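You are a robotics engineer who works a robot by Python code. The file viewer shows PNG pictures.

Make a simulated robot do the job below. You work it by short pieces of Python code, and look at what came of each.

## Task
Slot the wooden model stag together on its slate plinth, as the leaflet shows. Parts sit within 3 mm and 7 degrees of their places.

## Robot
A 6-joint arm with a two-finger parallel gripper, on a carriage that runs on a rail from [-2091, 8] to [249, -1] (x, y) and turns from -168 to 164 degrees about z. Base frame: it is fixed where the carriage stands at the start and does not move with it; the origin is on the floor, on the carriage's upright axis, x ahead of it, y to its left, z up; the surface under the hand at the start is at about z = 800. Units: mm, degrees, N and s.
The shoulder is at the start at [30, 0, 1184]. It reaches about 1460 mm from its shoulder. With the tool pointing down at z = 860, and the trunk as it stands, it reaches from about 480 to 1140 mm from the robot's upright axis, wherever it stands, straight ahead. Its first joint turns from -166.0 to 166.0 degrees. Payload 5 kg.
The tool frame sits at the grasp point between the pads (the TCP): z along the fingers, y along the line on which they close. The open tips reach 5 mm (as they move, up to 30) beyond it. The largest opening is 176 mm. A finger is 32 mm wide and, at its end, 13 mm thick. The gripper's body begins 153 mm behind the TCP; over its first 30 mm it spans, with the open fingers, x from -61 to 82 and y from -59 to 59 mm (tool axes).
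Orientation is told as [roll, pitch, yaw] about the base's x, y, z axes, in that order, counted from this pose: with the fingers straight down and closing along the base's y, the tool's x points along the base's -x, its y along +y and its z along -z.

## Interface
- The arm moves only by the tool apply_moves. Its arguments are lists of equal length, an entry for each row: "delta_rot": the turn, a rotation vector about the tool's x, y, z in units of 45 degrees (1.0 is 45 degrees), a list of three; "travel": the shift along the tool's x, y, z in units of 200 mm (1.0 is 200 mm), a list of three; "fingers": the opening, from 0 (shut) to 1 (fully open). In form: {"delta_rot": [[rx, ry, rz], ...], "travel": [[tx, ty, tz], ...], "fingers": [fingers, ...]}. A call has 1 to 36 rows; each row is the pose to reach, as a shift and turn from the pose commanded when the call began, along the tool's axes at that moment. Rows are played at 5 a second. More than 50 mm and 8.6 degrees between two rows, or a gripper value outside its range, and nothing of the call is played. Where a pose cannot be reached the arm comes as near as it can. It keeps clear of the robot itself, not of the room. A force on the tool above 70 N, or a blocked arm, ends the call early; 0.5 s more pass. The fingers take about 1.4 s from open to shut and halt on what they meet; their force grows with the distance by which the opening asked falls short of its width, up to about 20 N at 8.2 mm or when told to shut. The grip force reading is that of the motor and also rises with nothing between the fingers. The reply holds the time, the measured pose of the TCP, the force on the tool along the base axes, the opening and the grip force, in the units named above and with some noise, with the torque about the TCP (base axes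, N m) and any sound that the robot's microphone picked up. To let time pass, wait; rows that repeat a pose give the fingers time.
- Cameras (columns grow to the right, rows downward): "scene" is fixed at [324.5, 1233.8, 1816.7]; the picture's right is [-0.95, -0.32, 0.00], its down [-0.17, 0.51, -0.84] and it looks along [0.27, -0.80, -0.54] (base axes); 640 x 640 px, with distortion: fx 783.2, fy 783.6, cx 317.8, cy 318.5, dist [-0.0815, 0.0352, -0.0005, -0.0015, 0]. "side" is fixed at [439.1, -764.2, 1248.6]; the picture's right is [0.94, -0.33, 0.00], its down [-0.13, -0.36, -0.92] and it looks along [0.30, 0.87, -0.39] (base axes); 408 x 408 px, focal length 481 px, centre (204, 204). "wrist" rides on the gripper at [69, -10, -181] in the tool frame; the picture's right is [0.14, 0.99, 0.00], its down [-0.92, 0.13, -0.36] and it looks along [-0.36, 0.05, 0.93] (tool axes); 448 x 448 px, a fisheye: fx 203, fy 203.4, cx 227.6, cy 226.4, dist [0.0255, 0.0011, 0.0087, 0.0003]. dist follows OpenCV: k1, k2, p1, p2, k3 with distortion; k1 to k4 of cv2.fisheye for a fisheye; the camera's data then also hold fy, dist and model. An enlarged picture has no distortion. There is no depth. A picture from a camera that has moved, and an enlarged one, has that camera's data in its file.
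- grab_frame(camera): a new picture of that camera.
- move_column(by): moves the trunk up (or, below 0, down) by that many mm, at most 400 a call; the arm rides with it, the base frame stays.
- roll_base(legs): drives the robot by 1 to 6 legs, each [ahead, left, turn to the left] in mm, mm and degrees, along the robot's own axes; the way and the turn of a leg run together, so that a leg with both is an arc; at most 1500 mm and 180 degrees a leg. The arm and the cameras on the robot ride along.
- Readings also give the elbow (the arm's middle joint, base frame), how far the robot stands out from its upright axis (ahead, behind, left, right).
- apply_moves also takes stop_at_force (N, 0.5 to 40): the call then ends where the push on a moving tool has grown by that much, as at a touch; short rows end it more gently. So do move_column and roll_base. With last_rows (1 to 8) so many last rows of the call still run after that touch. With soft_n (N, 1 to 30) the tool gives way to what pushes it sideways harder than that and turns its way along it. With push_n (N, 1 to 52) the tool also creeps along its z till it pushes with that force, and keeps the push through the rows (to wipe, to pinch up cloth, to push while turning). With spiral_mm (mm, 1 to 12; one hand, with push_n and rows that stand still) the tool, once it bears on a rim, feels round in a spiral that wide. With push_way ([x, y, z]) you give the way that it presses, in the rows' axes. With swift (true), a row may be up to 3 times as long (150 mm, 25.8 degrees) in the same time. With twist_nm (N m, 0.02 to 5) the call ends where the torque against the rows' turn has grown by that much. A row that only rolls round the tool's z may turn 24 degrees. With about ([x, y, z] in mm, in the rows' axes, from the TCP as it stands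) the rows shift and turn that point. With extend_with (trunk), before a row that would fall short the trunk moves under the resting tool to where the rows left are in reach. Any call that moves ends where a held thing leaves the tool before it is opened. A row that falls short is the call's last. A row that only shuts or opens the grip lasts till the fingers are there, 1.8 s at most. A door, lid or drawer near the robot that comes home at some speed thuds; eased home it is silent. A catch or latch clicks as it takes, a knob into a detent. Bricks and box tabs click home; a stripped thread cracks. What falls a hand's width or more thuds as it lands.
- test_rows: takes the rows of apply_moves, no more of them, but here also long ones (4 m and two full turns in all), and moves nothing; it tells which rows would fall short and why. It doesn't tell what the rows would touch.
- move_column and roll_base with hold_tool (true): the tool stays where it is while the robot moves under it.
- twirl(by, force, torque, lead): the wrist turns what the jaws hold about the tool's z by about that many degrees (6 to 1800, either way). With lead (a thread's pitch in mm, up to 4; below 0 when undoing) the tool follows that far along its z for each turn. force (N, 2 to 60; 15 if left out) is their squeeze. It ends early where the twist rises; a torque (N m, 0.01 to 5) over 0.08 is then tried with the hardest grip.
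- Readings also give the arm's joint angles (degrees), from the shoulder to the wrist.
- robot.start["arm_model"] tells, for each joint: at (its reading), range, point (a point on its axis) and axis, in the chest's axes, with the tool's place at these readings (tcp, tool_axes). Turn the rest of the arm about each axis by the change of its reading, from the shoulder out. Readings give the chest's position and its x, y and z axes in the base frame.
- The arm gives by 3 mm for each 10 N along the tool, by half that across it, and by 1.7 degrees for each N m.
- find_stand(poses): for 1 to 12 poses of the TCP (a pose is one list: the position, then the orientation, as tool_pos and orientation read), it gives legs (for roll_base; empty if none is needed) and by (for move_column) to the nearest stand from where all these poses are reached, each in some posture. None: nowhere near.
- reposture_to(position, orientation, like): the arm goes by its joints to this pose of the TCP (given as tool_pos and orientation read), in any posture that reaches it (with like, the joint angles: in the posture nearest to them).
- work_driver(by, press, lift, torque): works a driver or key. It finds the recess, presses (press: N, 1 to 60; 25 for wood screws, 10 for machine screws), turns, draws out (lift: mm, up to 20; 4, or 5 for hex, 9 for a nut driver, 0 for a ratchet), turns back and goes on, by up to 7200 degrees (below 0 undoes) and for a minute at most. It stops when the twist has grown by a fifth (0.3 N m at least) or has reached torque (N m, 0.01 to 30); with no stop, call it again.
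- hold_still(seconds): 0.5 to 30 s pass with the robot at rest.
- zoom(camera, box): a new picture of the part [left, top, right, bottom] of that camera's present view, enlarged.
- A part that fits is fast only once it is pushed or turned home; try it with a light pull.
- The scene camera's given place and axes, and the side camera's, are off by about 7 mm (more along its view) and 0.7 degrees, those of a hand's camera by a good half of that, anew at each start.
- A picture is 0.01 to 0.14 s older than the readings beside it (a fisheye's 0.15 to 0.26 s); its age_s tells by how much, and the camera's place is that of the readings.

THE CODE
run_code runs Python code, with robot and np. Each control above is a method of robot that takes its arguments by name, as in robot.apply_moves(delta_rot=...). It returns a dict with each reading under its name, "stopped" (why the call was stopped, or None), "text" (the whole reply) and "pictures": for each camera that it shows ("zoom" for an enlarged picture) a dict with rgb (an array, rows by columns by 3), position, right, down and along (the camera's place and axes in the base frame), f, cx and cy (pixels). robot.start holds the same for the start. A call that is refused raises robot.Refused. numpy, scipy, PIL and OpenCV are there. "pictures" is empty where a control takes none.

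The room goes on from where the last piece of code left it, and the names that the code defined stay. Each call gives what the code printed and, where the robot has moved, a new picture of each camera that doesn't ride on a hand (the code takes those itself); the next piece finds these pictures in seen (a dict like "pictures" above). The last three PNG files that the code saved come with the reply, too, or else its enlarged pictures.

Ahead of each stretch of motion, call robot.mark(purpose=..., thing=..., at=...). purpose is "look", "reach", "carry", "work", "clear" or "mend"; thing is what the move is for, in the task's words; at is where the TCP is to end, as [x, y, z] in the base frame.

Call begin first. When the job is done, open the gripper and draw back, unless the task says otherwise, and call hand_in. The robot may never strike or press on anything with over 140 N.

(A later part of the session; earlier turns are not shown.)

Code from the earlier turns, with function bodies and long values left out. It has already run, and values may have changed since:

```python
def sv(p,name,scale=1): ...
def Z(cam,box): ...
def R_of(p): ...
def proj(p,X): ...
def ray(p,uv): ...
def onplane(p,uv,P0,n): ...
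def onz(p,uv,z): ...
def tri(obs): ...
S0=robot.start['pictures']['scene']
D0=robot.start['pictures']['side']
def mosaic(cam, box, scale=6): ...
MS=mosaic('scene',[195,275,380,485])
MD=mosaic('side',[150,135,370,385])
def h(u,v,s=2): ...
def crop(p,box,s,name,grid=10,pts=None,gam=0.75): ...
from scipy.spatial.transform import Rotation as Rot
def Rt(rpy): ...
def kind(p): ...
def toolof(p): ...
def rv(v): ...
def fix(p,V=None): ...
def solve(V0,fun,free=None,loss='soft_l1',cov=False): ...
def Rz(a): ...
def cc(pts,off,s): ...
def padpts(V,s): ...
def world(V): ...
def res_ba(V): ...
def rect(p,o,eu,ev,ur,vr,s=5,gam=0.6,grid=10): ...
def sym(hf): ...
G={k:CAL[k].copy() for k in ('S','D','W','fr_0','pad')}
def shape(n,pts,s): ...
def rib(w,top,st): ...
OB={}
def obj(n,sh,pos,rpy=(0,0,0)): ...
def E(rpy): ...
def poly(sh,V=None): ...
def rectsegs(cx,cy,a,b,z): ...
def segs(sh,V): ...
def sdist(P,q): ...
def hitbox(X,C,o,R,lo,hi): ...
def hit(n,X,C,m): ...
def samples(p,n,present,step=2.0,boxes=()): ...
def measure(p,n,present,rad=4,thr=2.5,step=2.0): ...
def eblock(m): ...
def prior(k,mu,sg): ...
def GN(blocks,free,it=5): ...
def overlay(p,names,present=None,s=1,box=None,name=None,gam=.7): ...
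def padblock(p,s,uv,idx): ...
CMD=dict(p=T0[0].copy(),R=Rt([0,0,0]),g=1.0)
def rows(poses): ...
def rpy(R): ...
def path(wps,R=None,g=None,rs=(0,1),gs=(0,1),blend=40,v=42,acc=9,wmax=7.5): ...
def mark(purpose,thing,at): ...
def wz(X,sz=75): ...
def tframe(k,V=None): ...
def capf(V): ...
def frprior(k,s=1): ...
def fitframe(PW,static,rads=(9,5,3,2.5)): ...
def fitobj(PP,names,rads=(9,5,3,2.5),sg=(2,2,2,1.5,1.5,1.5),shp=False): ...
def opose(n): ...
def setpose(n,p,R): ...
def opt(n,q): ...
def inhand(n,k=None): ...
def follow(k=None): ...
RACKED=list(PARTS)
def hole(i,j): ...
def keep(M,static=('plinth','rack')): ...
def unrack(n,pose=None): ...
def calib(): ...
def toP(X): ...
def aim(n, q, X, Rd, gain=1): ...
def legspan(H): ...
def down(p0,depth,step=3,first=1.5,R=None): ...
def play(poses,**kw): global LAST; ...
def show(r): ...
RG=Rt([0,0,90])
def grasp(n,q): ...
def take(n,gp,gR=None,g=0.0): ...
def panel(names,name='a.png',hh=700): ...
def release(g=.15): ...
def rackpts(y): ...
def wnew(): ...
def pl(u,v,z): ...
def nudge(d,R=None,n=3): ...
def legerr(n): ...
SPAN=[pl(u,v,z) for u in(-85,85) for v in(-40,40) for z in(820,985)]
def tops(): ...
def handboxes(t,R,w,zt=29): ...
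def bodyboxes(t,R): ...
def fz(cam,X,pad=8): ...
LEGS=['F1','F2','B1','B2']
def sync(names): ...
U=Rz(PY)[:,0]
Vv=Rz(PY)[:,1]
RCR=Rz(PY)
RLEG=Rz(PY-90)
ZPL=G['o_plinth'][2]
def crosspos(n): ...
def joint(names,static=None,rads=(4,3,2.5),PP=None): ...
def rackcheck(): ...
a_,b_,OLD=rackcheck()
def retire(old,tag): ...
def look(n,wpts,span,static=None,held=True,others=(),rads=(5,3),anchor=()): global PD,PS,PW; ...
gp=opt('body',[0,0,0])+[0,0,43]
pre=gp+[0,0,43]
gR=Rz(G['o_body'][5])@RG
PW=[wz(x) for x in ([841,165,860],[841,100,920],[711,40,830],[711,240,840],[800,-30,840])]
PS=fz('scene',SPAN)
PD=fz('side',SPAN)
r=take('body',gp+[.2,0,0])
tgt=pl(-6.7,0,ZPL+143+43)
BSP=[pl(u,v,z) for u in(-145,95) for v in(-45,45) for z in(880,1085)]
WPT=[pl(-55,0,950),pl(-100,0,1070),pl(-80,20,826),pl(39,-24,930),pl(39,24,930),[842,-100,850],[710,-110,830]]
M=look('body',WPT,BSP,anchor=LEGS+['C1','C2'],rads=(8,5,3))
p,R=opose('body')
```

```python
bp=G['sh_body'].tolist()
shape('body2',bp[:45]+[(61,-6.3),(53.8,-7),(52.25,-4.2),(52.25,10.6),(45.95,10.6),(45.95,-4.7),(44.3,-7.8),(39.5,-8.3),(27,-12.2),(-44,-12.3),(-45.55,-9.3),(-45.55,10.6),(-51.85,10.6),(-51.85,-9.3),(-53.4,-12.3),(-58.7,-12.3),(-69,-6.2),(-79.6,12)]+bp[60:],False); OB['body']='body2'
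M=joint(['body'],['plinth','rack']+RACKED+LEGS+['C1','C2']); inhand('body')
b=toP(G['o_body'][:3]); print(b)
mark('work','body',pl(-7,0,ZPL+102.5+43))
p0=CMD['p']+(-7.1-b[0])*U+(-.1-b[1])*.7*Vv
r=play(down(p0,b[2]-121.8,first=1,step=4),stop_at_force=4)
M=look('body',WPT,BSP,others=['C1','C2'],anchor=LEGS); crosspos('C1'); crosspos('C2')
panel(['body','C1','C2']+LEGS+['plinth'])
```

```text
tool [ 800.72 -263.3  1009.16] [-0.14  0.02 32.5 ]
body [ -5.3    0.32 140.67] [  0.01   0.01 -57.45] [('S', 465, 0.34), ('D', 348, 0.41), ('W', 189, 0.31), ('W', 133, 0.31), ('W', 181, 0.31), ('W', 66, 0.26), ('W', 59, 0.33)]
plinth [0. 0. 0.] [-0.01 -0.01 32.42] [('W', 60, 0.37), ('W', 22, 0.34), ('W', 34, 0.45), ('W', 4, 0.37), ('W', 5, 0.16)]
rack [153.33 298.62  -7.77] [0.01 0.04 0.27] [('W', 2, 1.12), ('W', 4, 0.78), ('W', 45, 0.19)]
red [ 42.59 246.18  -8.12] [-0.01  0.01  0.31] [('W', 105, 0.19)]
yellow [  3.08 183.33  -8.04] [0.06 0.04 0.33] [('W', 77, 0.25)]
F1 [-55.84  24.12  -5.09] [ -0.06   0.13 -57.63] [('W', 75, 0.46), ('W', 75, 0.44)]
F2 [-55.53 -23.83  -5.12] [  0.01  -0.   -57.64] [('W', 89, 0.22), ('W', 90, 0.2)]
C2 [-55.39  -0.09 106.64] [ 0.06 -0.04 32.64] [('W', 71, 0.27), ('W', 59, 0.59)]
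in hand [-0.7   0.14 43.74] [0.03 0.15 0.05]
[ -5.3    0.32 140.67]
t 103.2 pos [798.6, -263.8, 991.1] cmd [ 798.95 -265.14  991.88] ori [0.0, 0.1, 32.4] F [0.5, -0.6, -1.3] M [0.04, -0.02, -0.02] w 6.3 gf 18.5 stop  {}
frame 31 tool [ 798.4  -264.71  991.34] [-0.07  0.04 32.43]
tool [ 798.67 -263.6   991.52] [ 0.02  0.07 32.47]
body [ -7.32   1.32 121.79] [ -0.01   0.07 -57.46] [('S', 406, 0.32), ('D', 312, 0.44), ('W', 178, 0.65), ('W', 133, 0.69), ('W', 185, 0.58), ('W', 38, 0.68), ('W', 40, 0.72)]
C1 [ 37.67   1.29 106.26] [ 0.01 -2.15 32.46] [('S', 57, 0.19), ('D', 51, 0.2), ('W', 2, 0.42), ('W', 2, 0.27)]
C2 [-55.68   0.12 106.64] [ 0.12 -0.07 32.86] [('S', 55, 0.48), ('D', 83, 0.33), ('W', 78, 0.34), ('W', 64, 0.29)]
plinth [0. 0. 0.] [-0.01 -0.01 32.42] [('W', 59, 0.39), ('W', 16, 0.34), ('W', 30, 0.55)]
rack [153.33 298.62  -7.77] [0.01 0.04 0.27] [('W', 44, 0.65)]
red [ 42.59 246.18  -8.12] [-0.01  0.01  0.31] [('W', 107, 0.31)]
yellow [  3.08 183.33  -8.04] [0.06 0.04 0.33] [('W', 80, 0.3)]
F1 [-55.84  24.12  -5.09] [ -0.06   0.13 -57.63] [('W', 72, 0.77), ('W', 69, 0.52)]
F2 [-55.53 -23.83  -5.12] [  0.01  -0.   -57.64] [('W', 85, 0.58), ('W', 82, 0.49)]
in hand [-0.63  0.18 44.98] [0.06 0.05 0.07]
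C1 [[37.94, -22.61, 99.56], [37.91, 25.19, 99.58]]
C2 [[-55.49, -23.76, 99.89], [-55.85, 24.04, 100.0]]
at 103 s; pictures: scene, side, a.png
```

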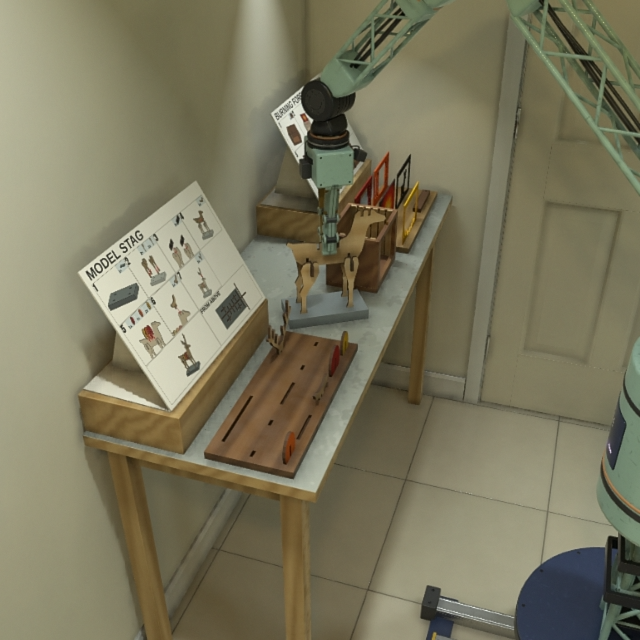

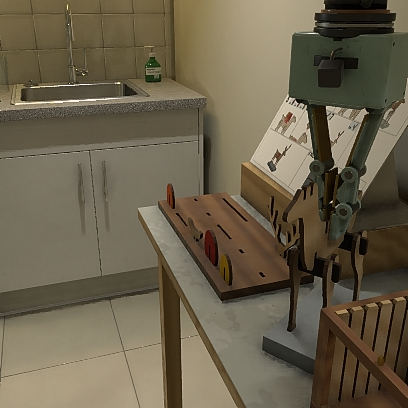

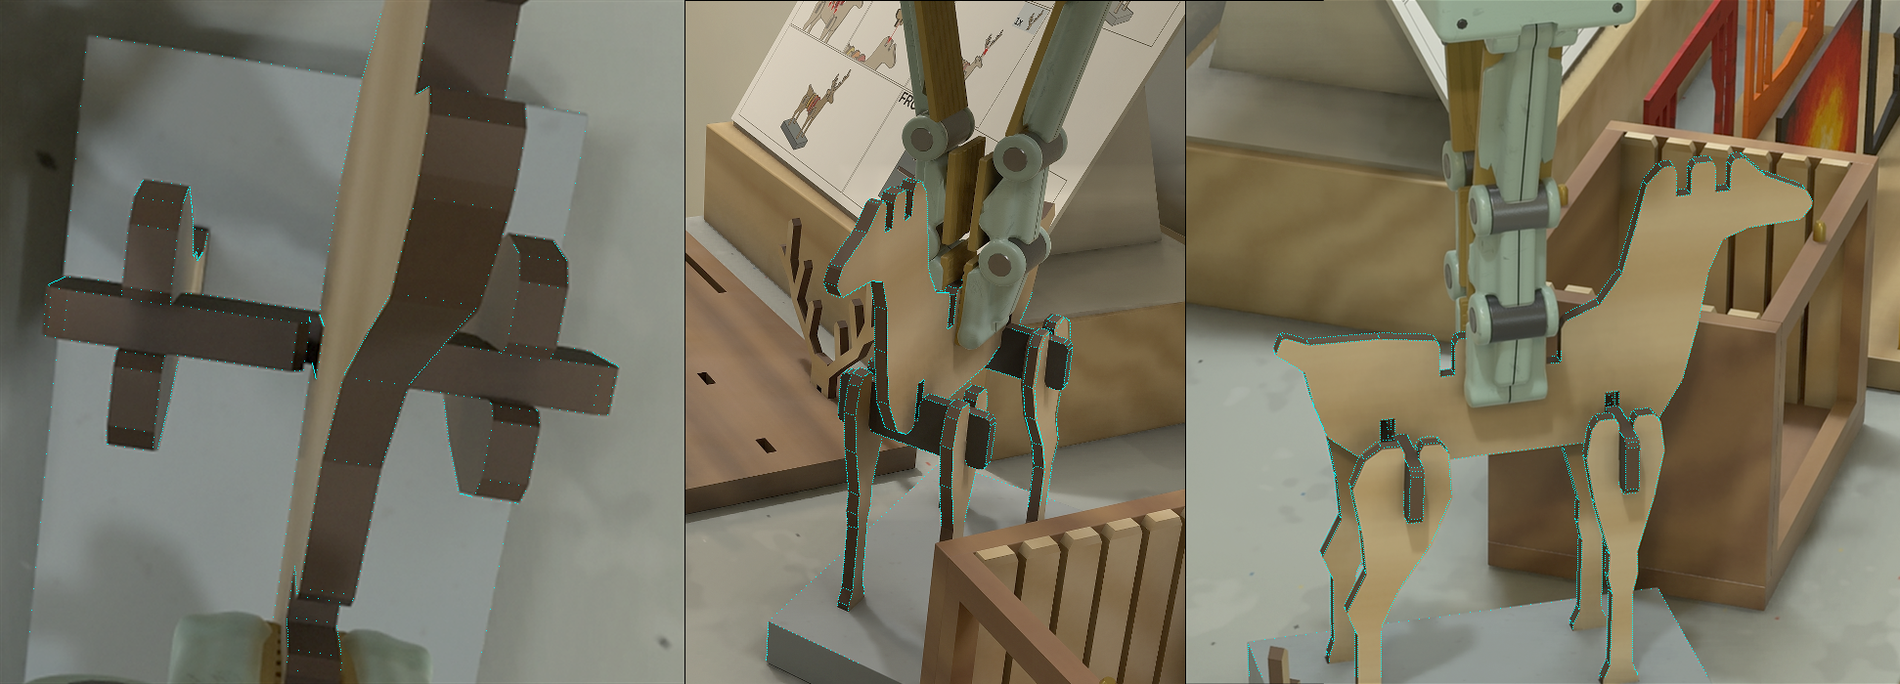

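```python
c=CMD['p'].copy(); d=-3.6*U-1.1*Vv
ps=[(c+d*k+[0,0,z],CMD['R'],0) for k,z in ((.35,-.1),(.75,-.2),(1,-.4),(1,-2.5),(1,-5.5))]
r=play(ps,stop_at_force=4)
def reseat():
    # put crosses and legs where the body's pose implies, as a start for the fit
    for cn,y,legs in (('C2',-48.7,('F1','F2')),('C1',49.1,('B2','B1'))):
        q=toP(opt('body',[0,y,0])); u0=-55.8 if cn=='C2' else 41.6
        G['o_'+cn]=np.r_[pl(q[0],q[1],ZPL+106.6),0,np.degrees((q[0]-u0)/122),G['o_body'][5]+90]
        for n in legs: G['o_'+n][3:5]=[-np.degrees((q[0]-u0)/122),-np.degrees(q[1]/122)]
M=look('body',WPT,BSP); reseat(); M=joint(['body','C1','C2']+LEGS); inhand('body')
panel(['body','C1','C2']+LEGS+['plinth'])
```

```text
t 104.6 pos [798.2, -267.7, 985.4] cmd [ 796.5  -267.99  986.38] ori [0.0, 0.0, 32.4] F [0.3, 0.0, -0.7] M [0.03, 0.02, 0.0] w 6.3 gf 18.8 stop  {}
frame 32 tool [ 796.8  -267.25  985.14] [-0.06 -0.04 32.43]
tool [ 796.94 -266.99  985.06] [ 0.04  0.1  32.45]
body [-10.36  -0.68 116.17] [  0.04   0.11 -57.5 ] [('S', 387, 0.31), ('D', 294, 0.43), ('W', 171, 0.41), ('W', 137, 0.35), ('W', 172, 0.48), ('W', 47, 0.81), ('W', 46, 0.67)]
plinth [0. 0. 0.] [-0.01 -0.01 32.42] [('W', 57, 0.79), ('W', 16, 0.51), ('W', 28, 0.58)]
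rack [153.33 298.62  -7.77] [0.01 0.04 0.27] [('W', 44, 0.71)]
red [ 42.59 246.18  -8.12] [-0.01  0.01  0.31] [('W', 107, 0.4)]
yellow [  3.08 183.33  -8.04] [0.06 0.04 0.33] [('W', 83, 0.27)]
in hand [-0.88  0.09 44.14] [0.14 0.06 0.05]
tool [ 796.99 -267.01  985.46] [ 0.01  0.1  32.47]
body [-10.37  -0.73 116.17] [  0.03   0.07 -57.48] [('S', 383, 0.34), ('D', 287, 0.36), ('W', 163, 0.54), ('W', 137, 0.47), ('W', 165, 0.57), ('W', 46, 0.84), ('W', 47, 0.7)]
C1 [ 38.32  -0.74 106.38] [-0.26 -1.89 32.18] [('S', 53, 0.28), ('D', 50, 0.16), ('W', 4, 1.45), ('W', 4, 0.97)]
C2 [-58.93   0.11 106.8 ] [ 0.02 -1.4  32.12] [('S', 53, 0.21), ('D', 73, 0.33), ('W', 72, 0.34), ('W', 52, 0.49)]
F1 [-55.85  24.12  -4.93] [  1.4    0.06 -57.79] [('S', 141, 0.22), ('D', 182, 0.16), ('W', 82, 0.41), ('W', 79, 0.51)]
F2 [-55.89 -23.87  -5.01] [  1.51  -0.12 -57.6 ] [('S', 64, 0.22), ('D', 103, 0.26), ('W', 94, 0.18), ('W', 89, 0.42)]
B1 [ 56.16 -23.96  -5.15] [  1.74   0.17 -57.68] [('S', 60, 0.29), ('D', 179, 0.09)]
B2 [55.93 23.03 -5.38] [  1.71  -0.01 -57.99] [('S', 138, 0.16)]
plinth [0. 0. 0.] [-0.01 -0.01 32.42] [('W', 59, 0.68), ('W', 16, 0.56), ('W', 28, 0.42)]
rack [153.33 298.62  -7.77] [0.01 0.04 0.27] [('W', 44, 0.7)]
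red [ 42.59 246.18  -8.12] [-0.01  0.01  0.31] [('W', 107, 0.35)]
yellow [  3.08 183.33  -8.04] [0.06 0.04 0.33] [('W', 82, 0.26)]
in hand [-0.84  0.12 44.54] [0.14 0.06 0.05]
at 105 s; pictures: scene, side, a.png
```

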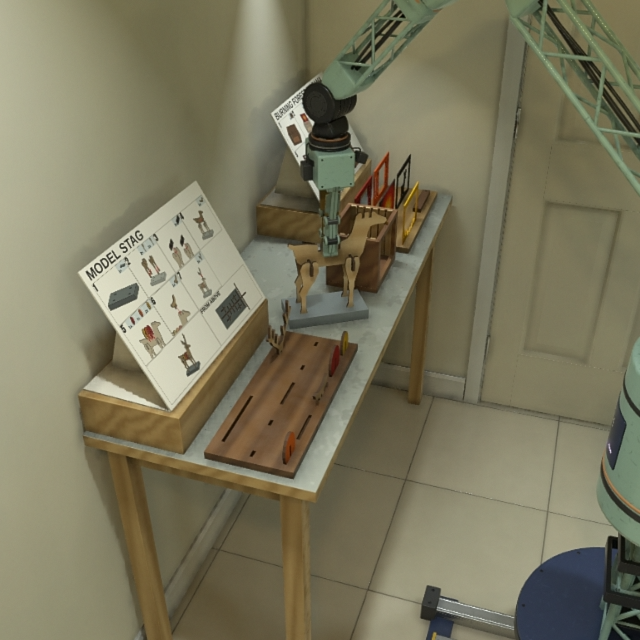

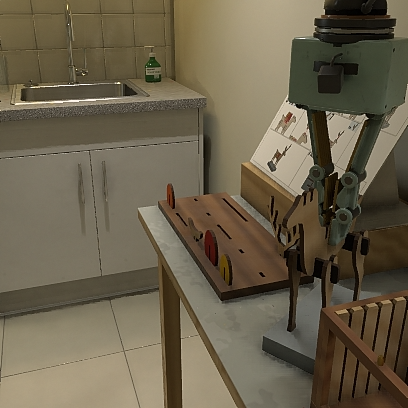

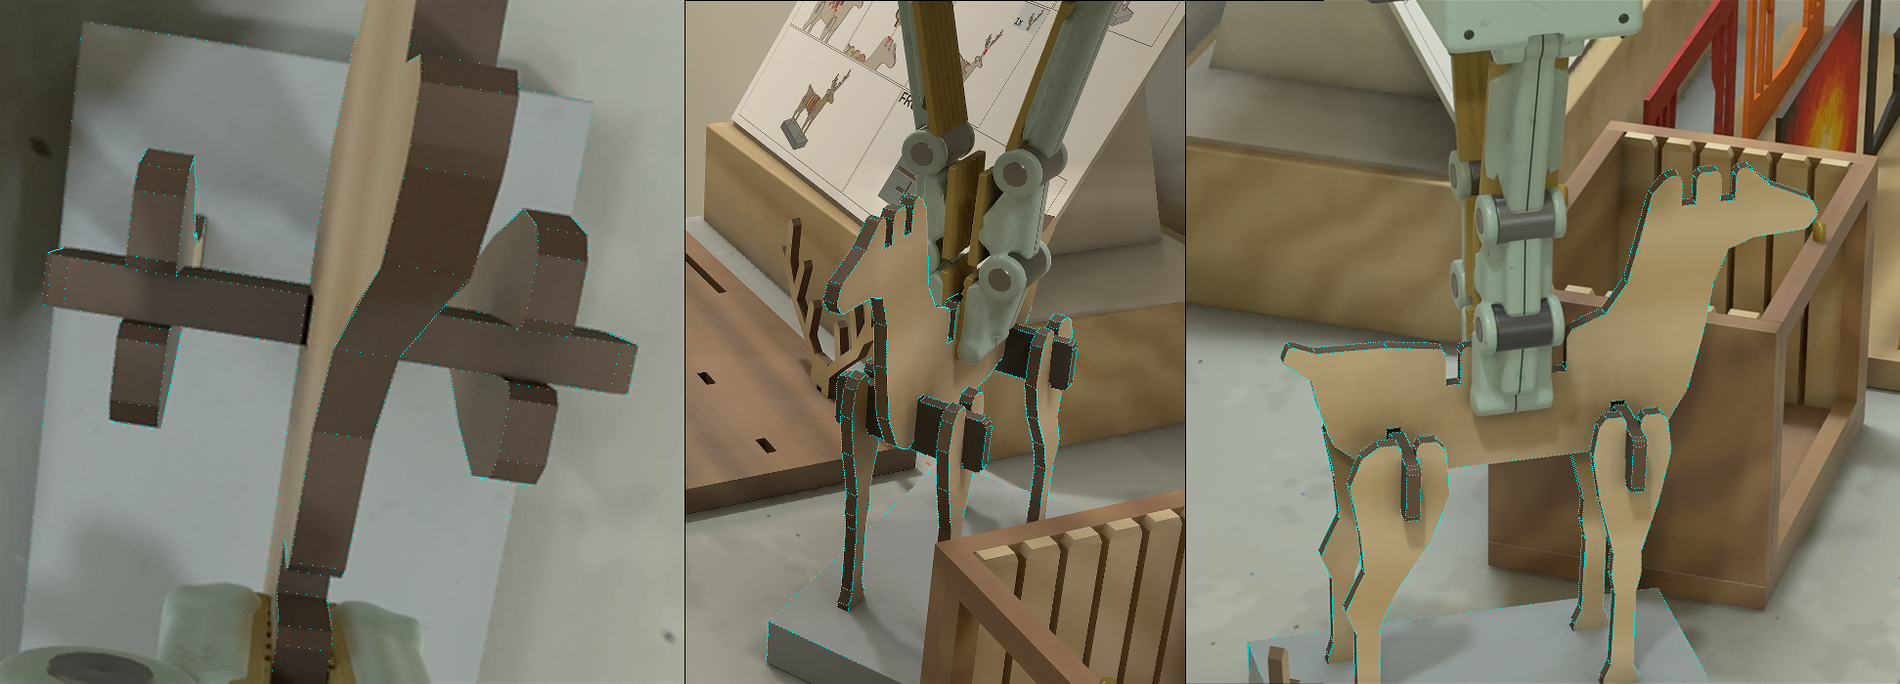

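```python
c=CMD['p'].copy(); d=3.3*U+.7*Vv
ps=[(c+d*k+[0,0,z],CMD['R'],0) for k,z in ((.35,-1),(.75,-2.5),(1,-5),(1,-8),(1,-11),(1,-14),(1,-17),(1,-20))]
r=play(ps,stop_at_force=7)
M=look('body',WPT,BSP); reseat(); M=joint(['body','C1','C2']+LEGS); inhand('body')
panel(['body','C1','C2']+LEGS+['plinth'])
```

```text
t 106.9 pos [800.4, -266.1, 971.6] cmd [ 798.91 -265.63  971.61] ori [0.0, 0.1, 32.4] F [-0.8, -0.2, 0.8] M [-0.02, 0.01, 0.03] w 6.3 gf 18.9 stop stopped in row 8: the force on the tool changed by as much as was asked; the commanded pose now lies on the row's line, as far along as the tool got {}
frame 33 tool [ 800.11 -265.79  970.79] [-0.03  0.08 32.43]
tool [ 799.69 -265.47  970.7 ] [-0.07  0.14 32.47]
body [ -7.38  -0.92 102.17] [ -0.08   0.04 -57.48] [('S', 377, 0.26), ('D', 271, 0.3), ('W', 164, 0.29), ('W', 116, 0.24), ('W', 170, 0.27), ('W', 37, 0.89), ('W', 46, 0.3)]
plinth [0. 0. 0.] [-0.01 -0.01 32.42] [('W', 52, 0.59), ('W', 28, 0.54)]
rack [153.33 298.62  -7.77] [0.01 0.04 0.27] [('W', 43, 0.37)]
red [ 42.59 246.18  -8.12] [-0.01  0.01  0.31] [('W', 96, 0.21)]
yellow [  3.08 183.33  -8.04] [0.06 0.04 0.33] [('W', 83, 0.22)]
in hand [-0.77  0.12 43.78] [0.07 0.11 0.06]
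tool [ 799.69 -265.47  970.72] [-0.07  0.15 32.47]
body [ -7.37  -0.93 102.17] [ -0.08   0.04 -57.48] [('S', 376, 0.25), ('D', 272, 0.31), ('W', 160, 0.28), ('W', 116, 0.24), ('W', 167, 0.26), ('W', 39, 0.91), ('W', 46, 0.29)]
C1 [ 41.53  -0.8  106.53] [ 0.1  -0.49 32.55] [('S', 57, 0.22), ('D', 40, 0.17), ('W', 6, 0.77), ('W', 6, 0.24)]
C2 [-55.91  -0.96 106.62] [ 0.    0.01 32.44] [('S', 53, 0.26), ('D', 70, 0.33), ('W', 71, 0.24), ('W', 56, 0.16)]
F1 [-55.57  24.04  -5.1 ] [  0.07   0.47 -57.78] [('S', 143, 0.19), ('D', 170, 0.16), ('W', 90, 0.19), ('W', 68, 0.12)]
F2 [-55.57 -23.95  -5.11] [  0.07   0.38 -57.6 ] [('S', 62, 0.18), ('D', 103, 0.17), ('W', 109, 0.17), ('W', 96, 0.16)]
B1 [ 56.35 -24.02  -5.31] [  0.44   0.27 -57.67] [('S', 34, 0.23), ('D', 180, 0.09)]
B2 [56.11 22.59 -5.85] [  0.44   0.15 -57.91] [('S', 120, 0.14)]
plinth [0. 0. 0.] [-0.01 -0.01 32.42] [('W', 54, 0.59), ('W', 29, 0.55)]
rack [153.33 298.62  -7.77] [0.01 0.04 0.27] [('W', 43, 0.38)]
red [ 42.59 246.18  -8.12] [-0.01  0.01  0.31] [('W', 96, 0.21)]
yellow [  3.08 183.33  -8.04] [0.06 0.04 0.33] [('W', 83, 0.21)]
in hand [-0.77  0.12 43.8 ] [0.07 0.11 0.06]
at 107 s; pictures: scene, side, a.png
```

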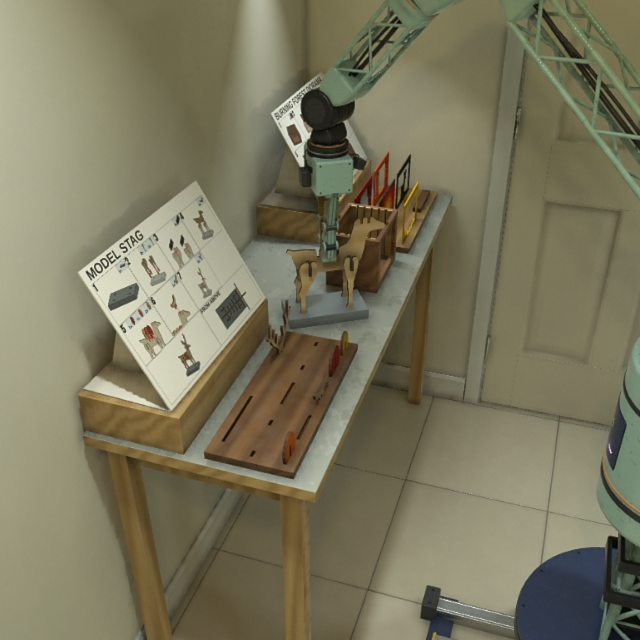

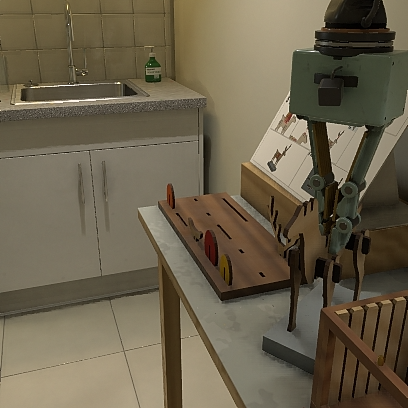

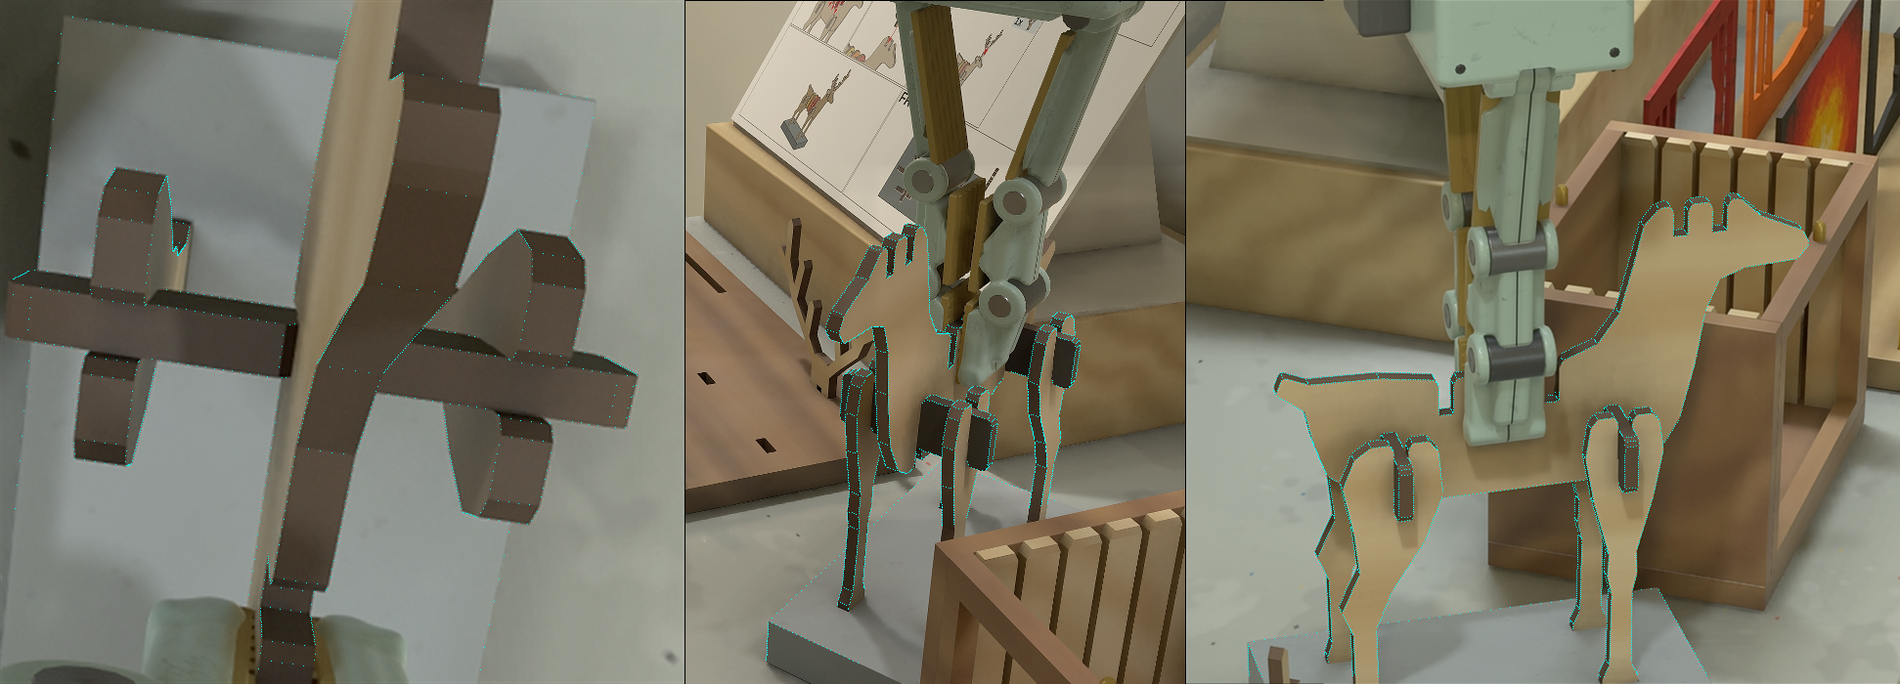

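```python
mark('clear','body',np.r_[CMD['p'][:2],1030])
play([(CMD['p']+.8*Vv,CMD['R'],0),(CMD['p']+.8*Vv,CMD['R'],.14)])
gp=opt('red',[0,22.5,0])+[0,0,36+29.7]; pre=gp+[0,0,35]; gR=Rz(G['o_red'][5])@RG
mark('reach','red rib',gp)
play(path([CMD['p']+[0,0,85],gp+[0,0,125],pre],gR,rs=(.22,.85),blend=[35,50]))
wnew(); PW=[wz(x) for x in ([710,-30,860],[710,-104,840],[842,-60,860],[760,-270,830],[840,-200,830])]
a_,b_,OLD=rackcheck()
M=fitframe(PW,['plinth','rack']+RACKED); print(pre)
PS=fz('scene',BSP); PD=fz('side',BSP); M+=fitobj([PS,PD],['body'],rads=(10,7,5,3,2.5)); reseat(); M+=fitobj([PS,PD],LEGS+['C1','C2'],rads=(4,3,2.5)); print(toP(G['o_body'][:3]))
panel(LEGS+['plinth','C1','C2','body','red'],hh=700)
```

```text
t 107.5 pos [800.3, -265.9, 971.1] cmd [ 798.48 -264.96  971.61] ori [0.0, 0.1, 32.4] F [-0.9, 0.1, -0.9] M [-0.01, 0.0, -0.01] w 24.8 gf 0.1 stop  {}
t 111.2 pos [710.1, -6.7, 917.2] cmd [709.83  -7.19 917.29] ori [0.2, -0.3, 90.4] F [1.4, -0.1, -0.6] M [0.01, -0.02, 0.02] w 24.8 gf 0.1 stop  {}
frame 34 tool [707.95  -6.88 916.59] [-0.   -0.16 90.47]
rack [775.31  73.94 816.94   0.01   0.04   0.26] sd [0.02 0.03 0.02 0.01 0.02 0.01] [('S', 158, 0.19), ('D', 121, 0.16)]
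antler [841.7  -56.65 817.2   -0.02   0.04   0.29] sd [0.02 0.03 0.02 0.03 0.02 0.01] [('S', 401, 0.15), ('D', 303, 0.18)]
ears [709.47  62.6  816.96  -0.01   0.12   0.26] sd [0.04 0.08 0.03 0.08 0.1  0.04] [('S', 117, 0.14), ('D', 110, 0.21)]
red [709.94 -29.74 816.61  -0.06   0.03   0.27] sd [0.02 0.08 0.05 0.15 0.05 0.04] [('S', 107, 0.2), ('D', 130, 0.21)]
orange [708.52 247.16 816.11  -0.01   0.03   0.22] sd [0.03 0.08 0.04 0.15 0.05 0.05] [('S', 116, 0.25), ('D', 111, 0.21)]
yellow [ 710.29 -103.89  816.64   -0.05    0.07    0.4 ] sd [0.05 0.14 0.15 0.41 0.14 0.07] [('S', 6, 0.5), ('D', 98, 0.21)]
rack moved [-0.01 -0.02 -0.02  0.   -0.   -0.  ]
antler moved [ 0.    0.01 -0.01  0.01 -0.    0.  ]
ears moved [ 0.   -0.02 -0.   -0.01 -0.01 -0.  ]
red moved [-0.01 -0.06  0.02 -0.05  0.02 -0.03]
orange moved [-0.    0.   -0.    0.01  0.    0.  ]
yellow moved [-0.    0.03 -0.04 -0.1   0.03  0.07]
tool fit [709.66  -7.05 918.5 ] [ 0.11 -0.13 90.42] sd [0.07 0.05 0.04 0.01 0.02 0.01] n 694 res 0.31
[709.83  -7.19 917.29]
body [ 799.88 -264.36  926.78   -0.09    0.14  -57.56] sd [0.02 0.03 0.02 0.01 0.01 0.01] [('S', 52, 0.23), ('D', 426, 0.24)]
F1 [ 746.05 -269.91  819.63   -0.01    0.07  -57.73] sd [0.43 0.7  0.64 0.14 0.08 0.12] [('D', 176, 0.12)]
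F2 [ 772.08 -309.95  819.37    0.02    0.02  -57.67] sd [0.58 0.82 0.49 0.16 0.08 0.09] [('D', 102, 0.14)]
B1 [ 866.39 -250.32  819.37    0.4    -0.05  -57.68] sd [0.05 0.07 0.07 0.06 0.03 0.05] [('S', 13, 0.11), ('D', 178, 0.09)]
B2 [ 840.85 -210.19  819.3     0.36   -0.19  -57.83] sd [0.2  0.58 0.13 0.15 0.26 0.19] [('S', 11, 0.1), ('D', 36, 0.15)]
C1 [ 840.25 -239.22  931.79   -0.07   -0.64   32.29] sd [0.46 0.63 0.38 0.12 0.26 0.24] [('D', 66, 0.2)]
C2 [ 758.28 -291.28  931.88    0.02   -0.12   32.37] sd [0.37 0.58 0.38 0.11 0.19 0.17] [('D', 77, 0.21)]
[ -7.28  -0.16 102.03]
at 111 s; pictures: scene, side, a.png
```

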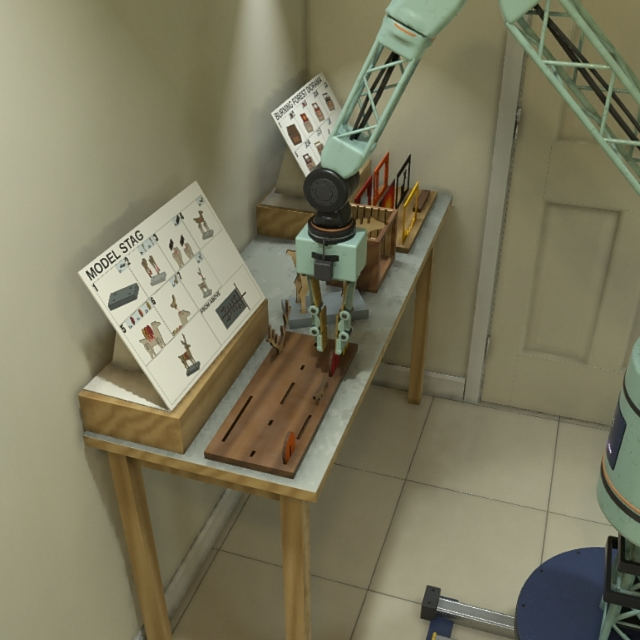

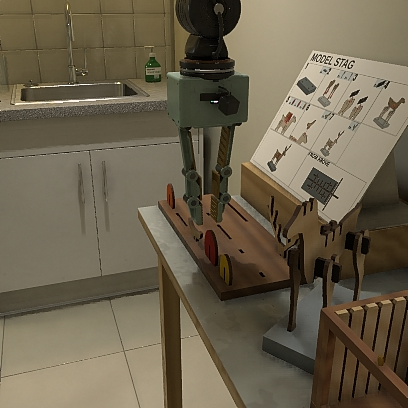

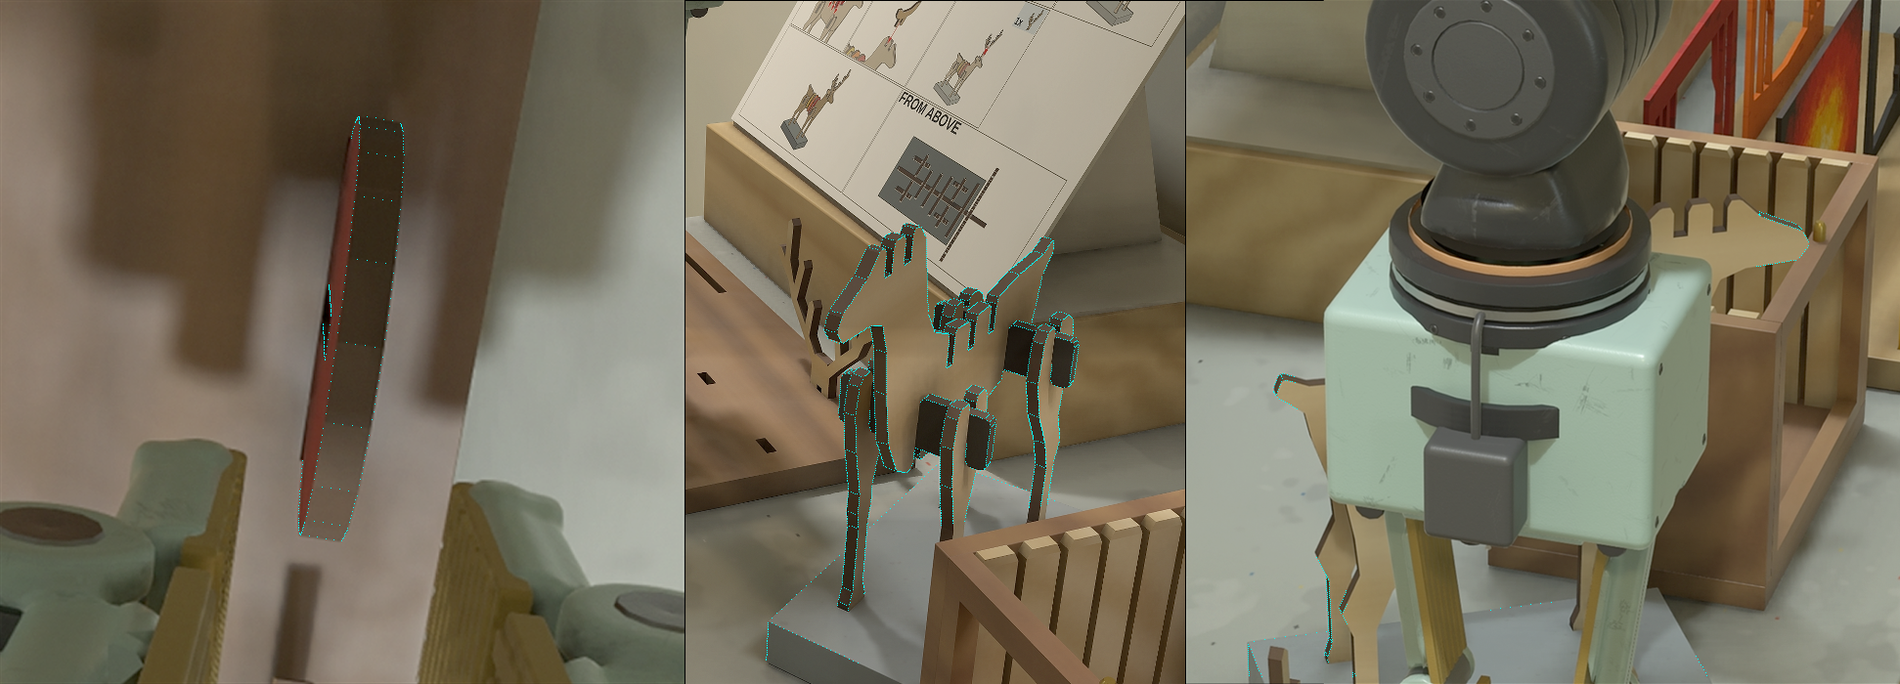

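```python
for n in OLD: G['o_'+n]=OLD[n]
for n,k in (('F1',29),('F2',29)): G['o_'+n]=G['o_%s@%d'%(n,k)].copy()
reseat()
r=take('red',gp+[.2,0,0])
assert 4<r['gripper_width']<7
tgt=opt('body',[0,-22.9,63.6])+22.5*Vv+[0,0,65.7+1]
mark('carry','red rib',tgt-[0,0,67])
play(path([np.r_[CMD['p'][:2],975],[735,-110,1085],tgt+[0,0,30],tgt],RCR@RG,rs=(.2,.8),blend=[55,50,25],acc=7))
WPT=[pl(-30,0,975),pl(-95,0,1030),pl(45,-10,960),pl(-60,-24,950),pl(70,-20,826),[842,-100,850]]
STAND=LEGS+['C1','C2','body']
M=look('red',WPT,BSP,others=['body'],anchor=STAND,rads=(8,5,3))
def toB(X): p,R=opose('body'); return (np.array(X)-p)@R
print(toB(opt('red',[[0,0,-12],[0,0,30]])))
panel(['red']+STAND+['plinth'])
p,R=opose('red'); sv(rect(PD,p-3*R[:,0],R[:,1],R[:,2],(-40,45),(-30,65),8,.5,grid=5),'b.png')
```

```text
t 113.0 pos [711.1, -6.2, 881.5] cmd [710.15  -7.28 881.44] ori [0.1, -0.3, 90.4] F [1.1, 0.0, 0.9] M [-0.03, 0.03, 0.02] w 6.3 gf 18.8 stop  {}
t 116.6 pos [769.0, -257.3, 1054.4] cmd [ 768.67 -257.73 1057.11] ori [0.1, 0.0, 122.4] F [0.4, 0.3, 0.2] M [0.03, -0.01, 0.0] w 6.3 gf 18.0 stop  {}
frame 35 tool [ 767.91 -258.91 1055.84] [  0.19   0.08 122.5 ]
tool [ 768.53 -257.21 1056.01] [  0.22  -0.16 122.42]
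red [-30.49   0.77 165.04] [-0.11  0.55 32.35] [('S', 78, 1.09), ('D', 136, 0.75), ('W', 113, 0.51), ('W', 96, 0.39)]
body [ -7.24  -0.2  102.04] [ -0.08   0.16 -57.59] [('S', 442, 0.33), ('D', 351, 0.4), ('W', 203, 0.2), ('W', 221, 0.44), ('W', 173, 0.41), ('W', 199, 0.32), ('W', 193, 0.21), ('W', 8, 0.25)]
plinth [0. 0. 0.] [-0.01 -0.01 32.42] [('W', 52, 0.67), ('W', 13, 0.52), ('W', 53, 0.63), ('W', 51, 0.67), ('W', 55, 0.71), ('W', 4, 1.64)]
rack [153.33 298.62  -7.77] [0.01 0.04 0.27] [('W', 19, 0.56), ('W', 47, 0.27)]
antler [139.35 152.78  -7.55] [-0.02  0.04  0.28] [('W', 136, 0.39)]
F1 [-55.84  24.12  -5.09] [  0.08   0.09 -57.63] [('W', 48, 1.67), ('W', 17, 2.9), ('W', 48, 1.59)]
F2 [-55.53 -23.83  -5.12] [  0.08   0.09 -57.64] [('W', 109, 0.46), ('W', 38, 0.49), ('W', 106, 0.45)]
B1 [ 56.37 -23.94  -5.4 ] [ -0.1    0.06 -57.68] [('W', 20, 3.28), ('W', 102, 1.28), ('W', 100, 1.37)]
B2 [56.33 23.63 -5.46] [ -0.1    0.06 -57.83] [('W', 5, 1.75), ('W', 89, 2.07), ('W', 69, 1.55), ('W', 45, 2.42)]
C1 [ 41.85  -0.16 106.59] [ 0.    0.1  32.44] [('W', 85, 1.45), ('W', 65, 2.3), ('W', 34, 2.53)]
C2 [-55.95  -0.2  106.61] [ 0.   -0.08 32.44] [('W', 61, 1.45), ('W', 2, 1.34), ('W', 58, 1.59)]
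in hand [22.09  0.35 66.16] [-0.28  0.33 -0.08]
[[ -1.09 -23.45  50.96]
 [ -1.29 -23.11  92.96]]
at 117 s; pictures: scene, side, a.png, b.png
```

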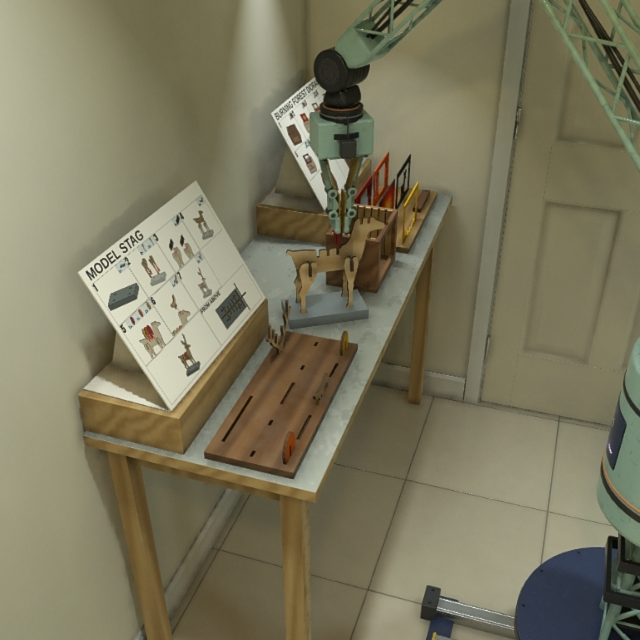

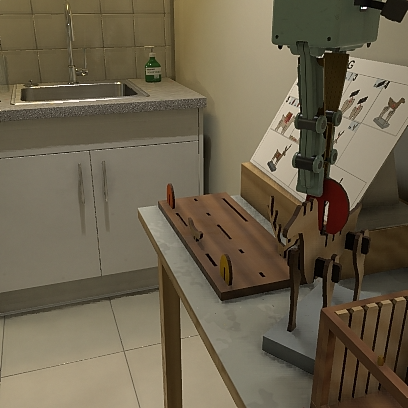

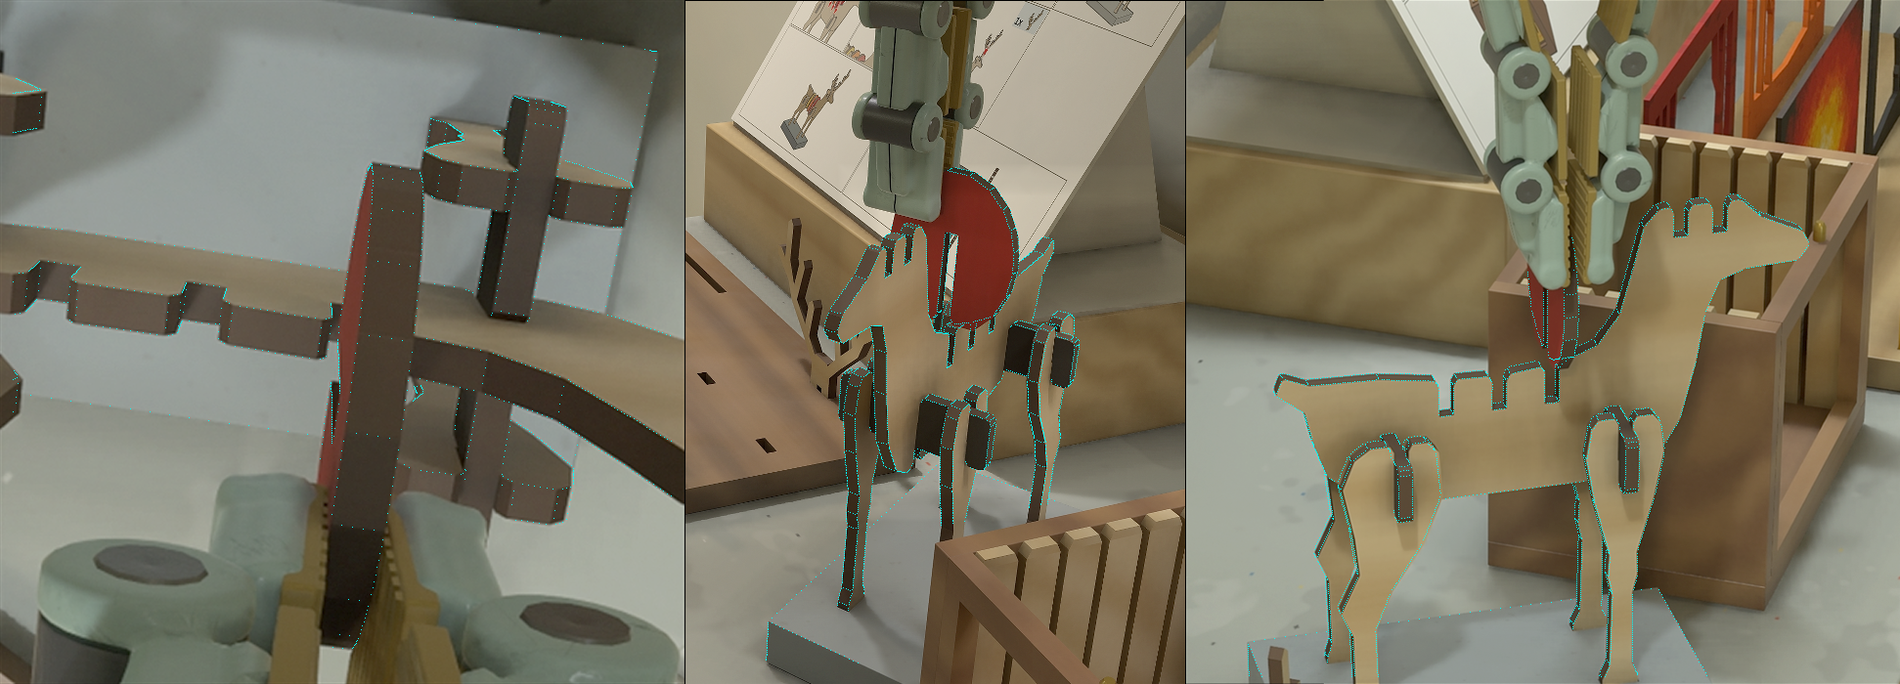

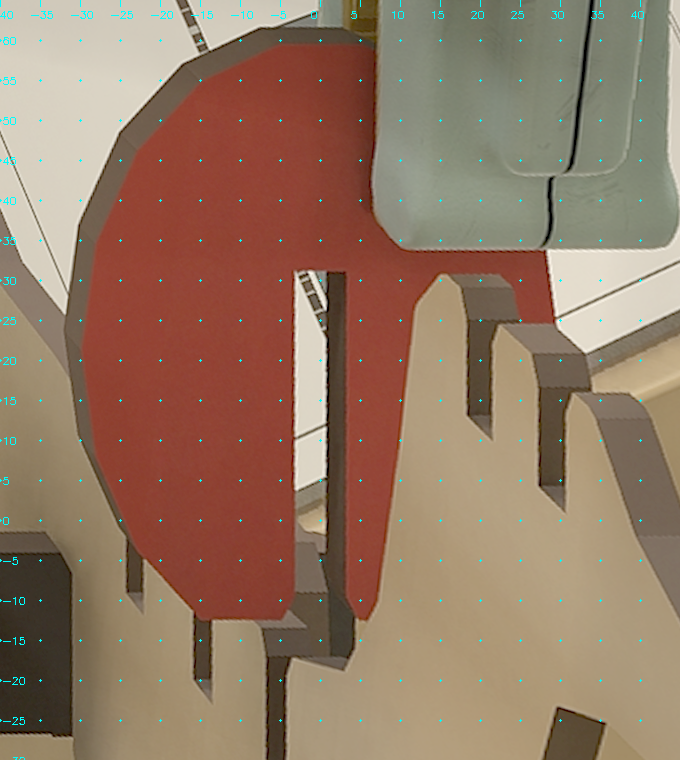

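```python
def rib2(w,top,st):
    b=(top+12.4)/1.8508; c=top-.9848*b
    return [(3.15,st),(3.15,-9.4),(4.75,-12.4)]+[(w*np.sin(np.radians(a)),c+b*np.cos(np.radians(a))) for a in range(150,0,-20)]
for n,a in dict(red=(29.7,59.2,30.8),orange=(25.7,54.6,28.8),yellow=(21.7,48.2,25.2)).items(): shape(n+'2',rib2(*a),True); OB[n]=n+'2'
import io,contextlib
def quiet(f,*a,**k):
    with contextlib.redirect_stdout(io.StringIO()): return f(*a,**k)
quiet(joint,['red']+STAND,rads=(5,4,3,2.5)); inhand('red')
fitobj([a_,b_],['orange'],rads=(3,2.5),shp=.5)
def slotin(n,ys,mouth,stage,seat,WPT,span=None):
    # mouth: part-local z of the notch mouth; stage: body-local z at which to check; seat: body-local z of the mouth when home
    span=span or BSP
    def err():
        e=toB(opt(n,[0,0,mouth]))-[0,ys,0]; print(n,'err (X=-v,u,z)',e,'rel',Rot.from_matrix((opose('body')[1]@Rz(90)).T@opose(n)[1]).as_euler('xyz',degrees=True),'body',toP(G['o_body'][:3]),G['o_body'][3:]); return e
    e=err()
    if e[2]>stage+1:
        r=play(down(CMD['p']+.8*(e[0]*Vv-e[1]*U),e[2]-stage,first=1,step=4),stop_at_force=3)
        quiet(look,n,WPT,span,others=['body'],anchor=STAND); e=err()
        if r['stopped']: return False
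    if abs(e[0])>1.3: return False
    r=play(down(CMD['p']+.7*e[0]*Vv,e[2]-seat+4,first=.7,step=4),stop_at_force=4)
    quiet(look,n,WPT,span,others=['body'],anchor=STAND); e=err(); inhand(n)
    return abs(e[2]-seat)<1
mark('work','red rib',CMD['p']-[0,0,66])
ok=slotin('red',-22.9,-12.4,29.8,27.8-30.8-12.4,WPT); print(ok)
panel(['red']+STAND+['plinth'])
```

```text
in hand [22.33  0.35 65.33] [-0.12  0.38  0.01]
orange [708.52 247.15 816.14  -0.02   0.04   0.21] sd [0.03 0.07 0.2  0.11 0.05 0.05] [('S', 125, 0.15), ('D', 118, 0.16)]
red err (X=-v,u,z) [-0.98 -0.63 50.81] rel [-0.14  0.45  0.01] body [ -7.23  -0.13 102.01] [ -0.1    0.16 -57.57]
t 118.3 pos [770.0, -257.8, 1035.5] cmd [ 769.52 -258.12 1036.1 ] ori [0.1, 0.0, 122.4] F [0.6, 0.3, -0.2] M [0.02, 0.02, -0.02] w 6.3 gf 19.0 stop  {}
red err (X=-v,u,z) [ 0.01  0.84 30.55] rel [0.12 0.37 0.12] body [ -7.25  -0.15 102.02] [ -0.08   0.03 -57.61]
t 121.8 pos [770.9, -257.4, 988.9] cmd [ 769.51 -258.12  988.94] ori [0.1, 0.0, 122.4] F [0.4, 0.2, 0.7] M [-0.01, -0.03, -0.01] w 6.3 gf 19.0 stop stopped in row 14: the force on the tool changed by as much as was asked; the commanded pose now lies on the row's line, as far along as the tool got {}
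red err (X=-v,u,z) [  0.26   0.49 -18.04] rel [-0.77 -0.41 -0.19] body [ -7.31  -0.36 102.09] [ -0.28  -0.28 -57.53]
in hand [22.92  0.24 65.93] [-0.99  0.19 -0.19]
False
at 122 s; pictures: scene, side, a.png
```

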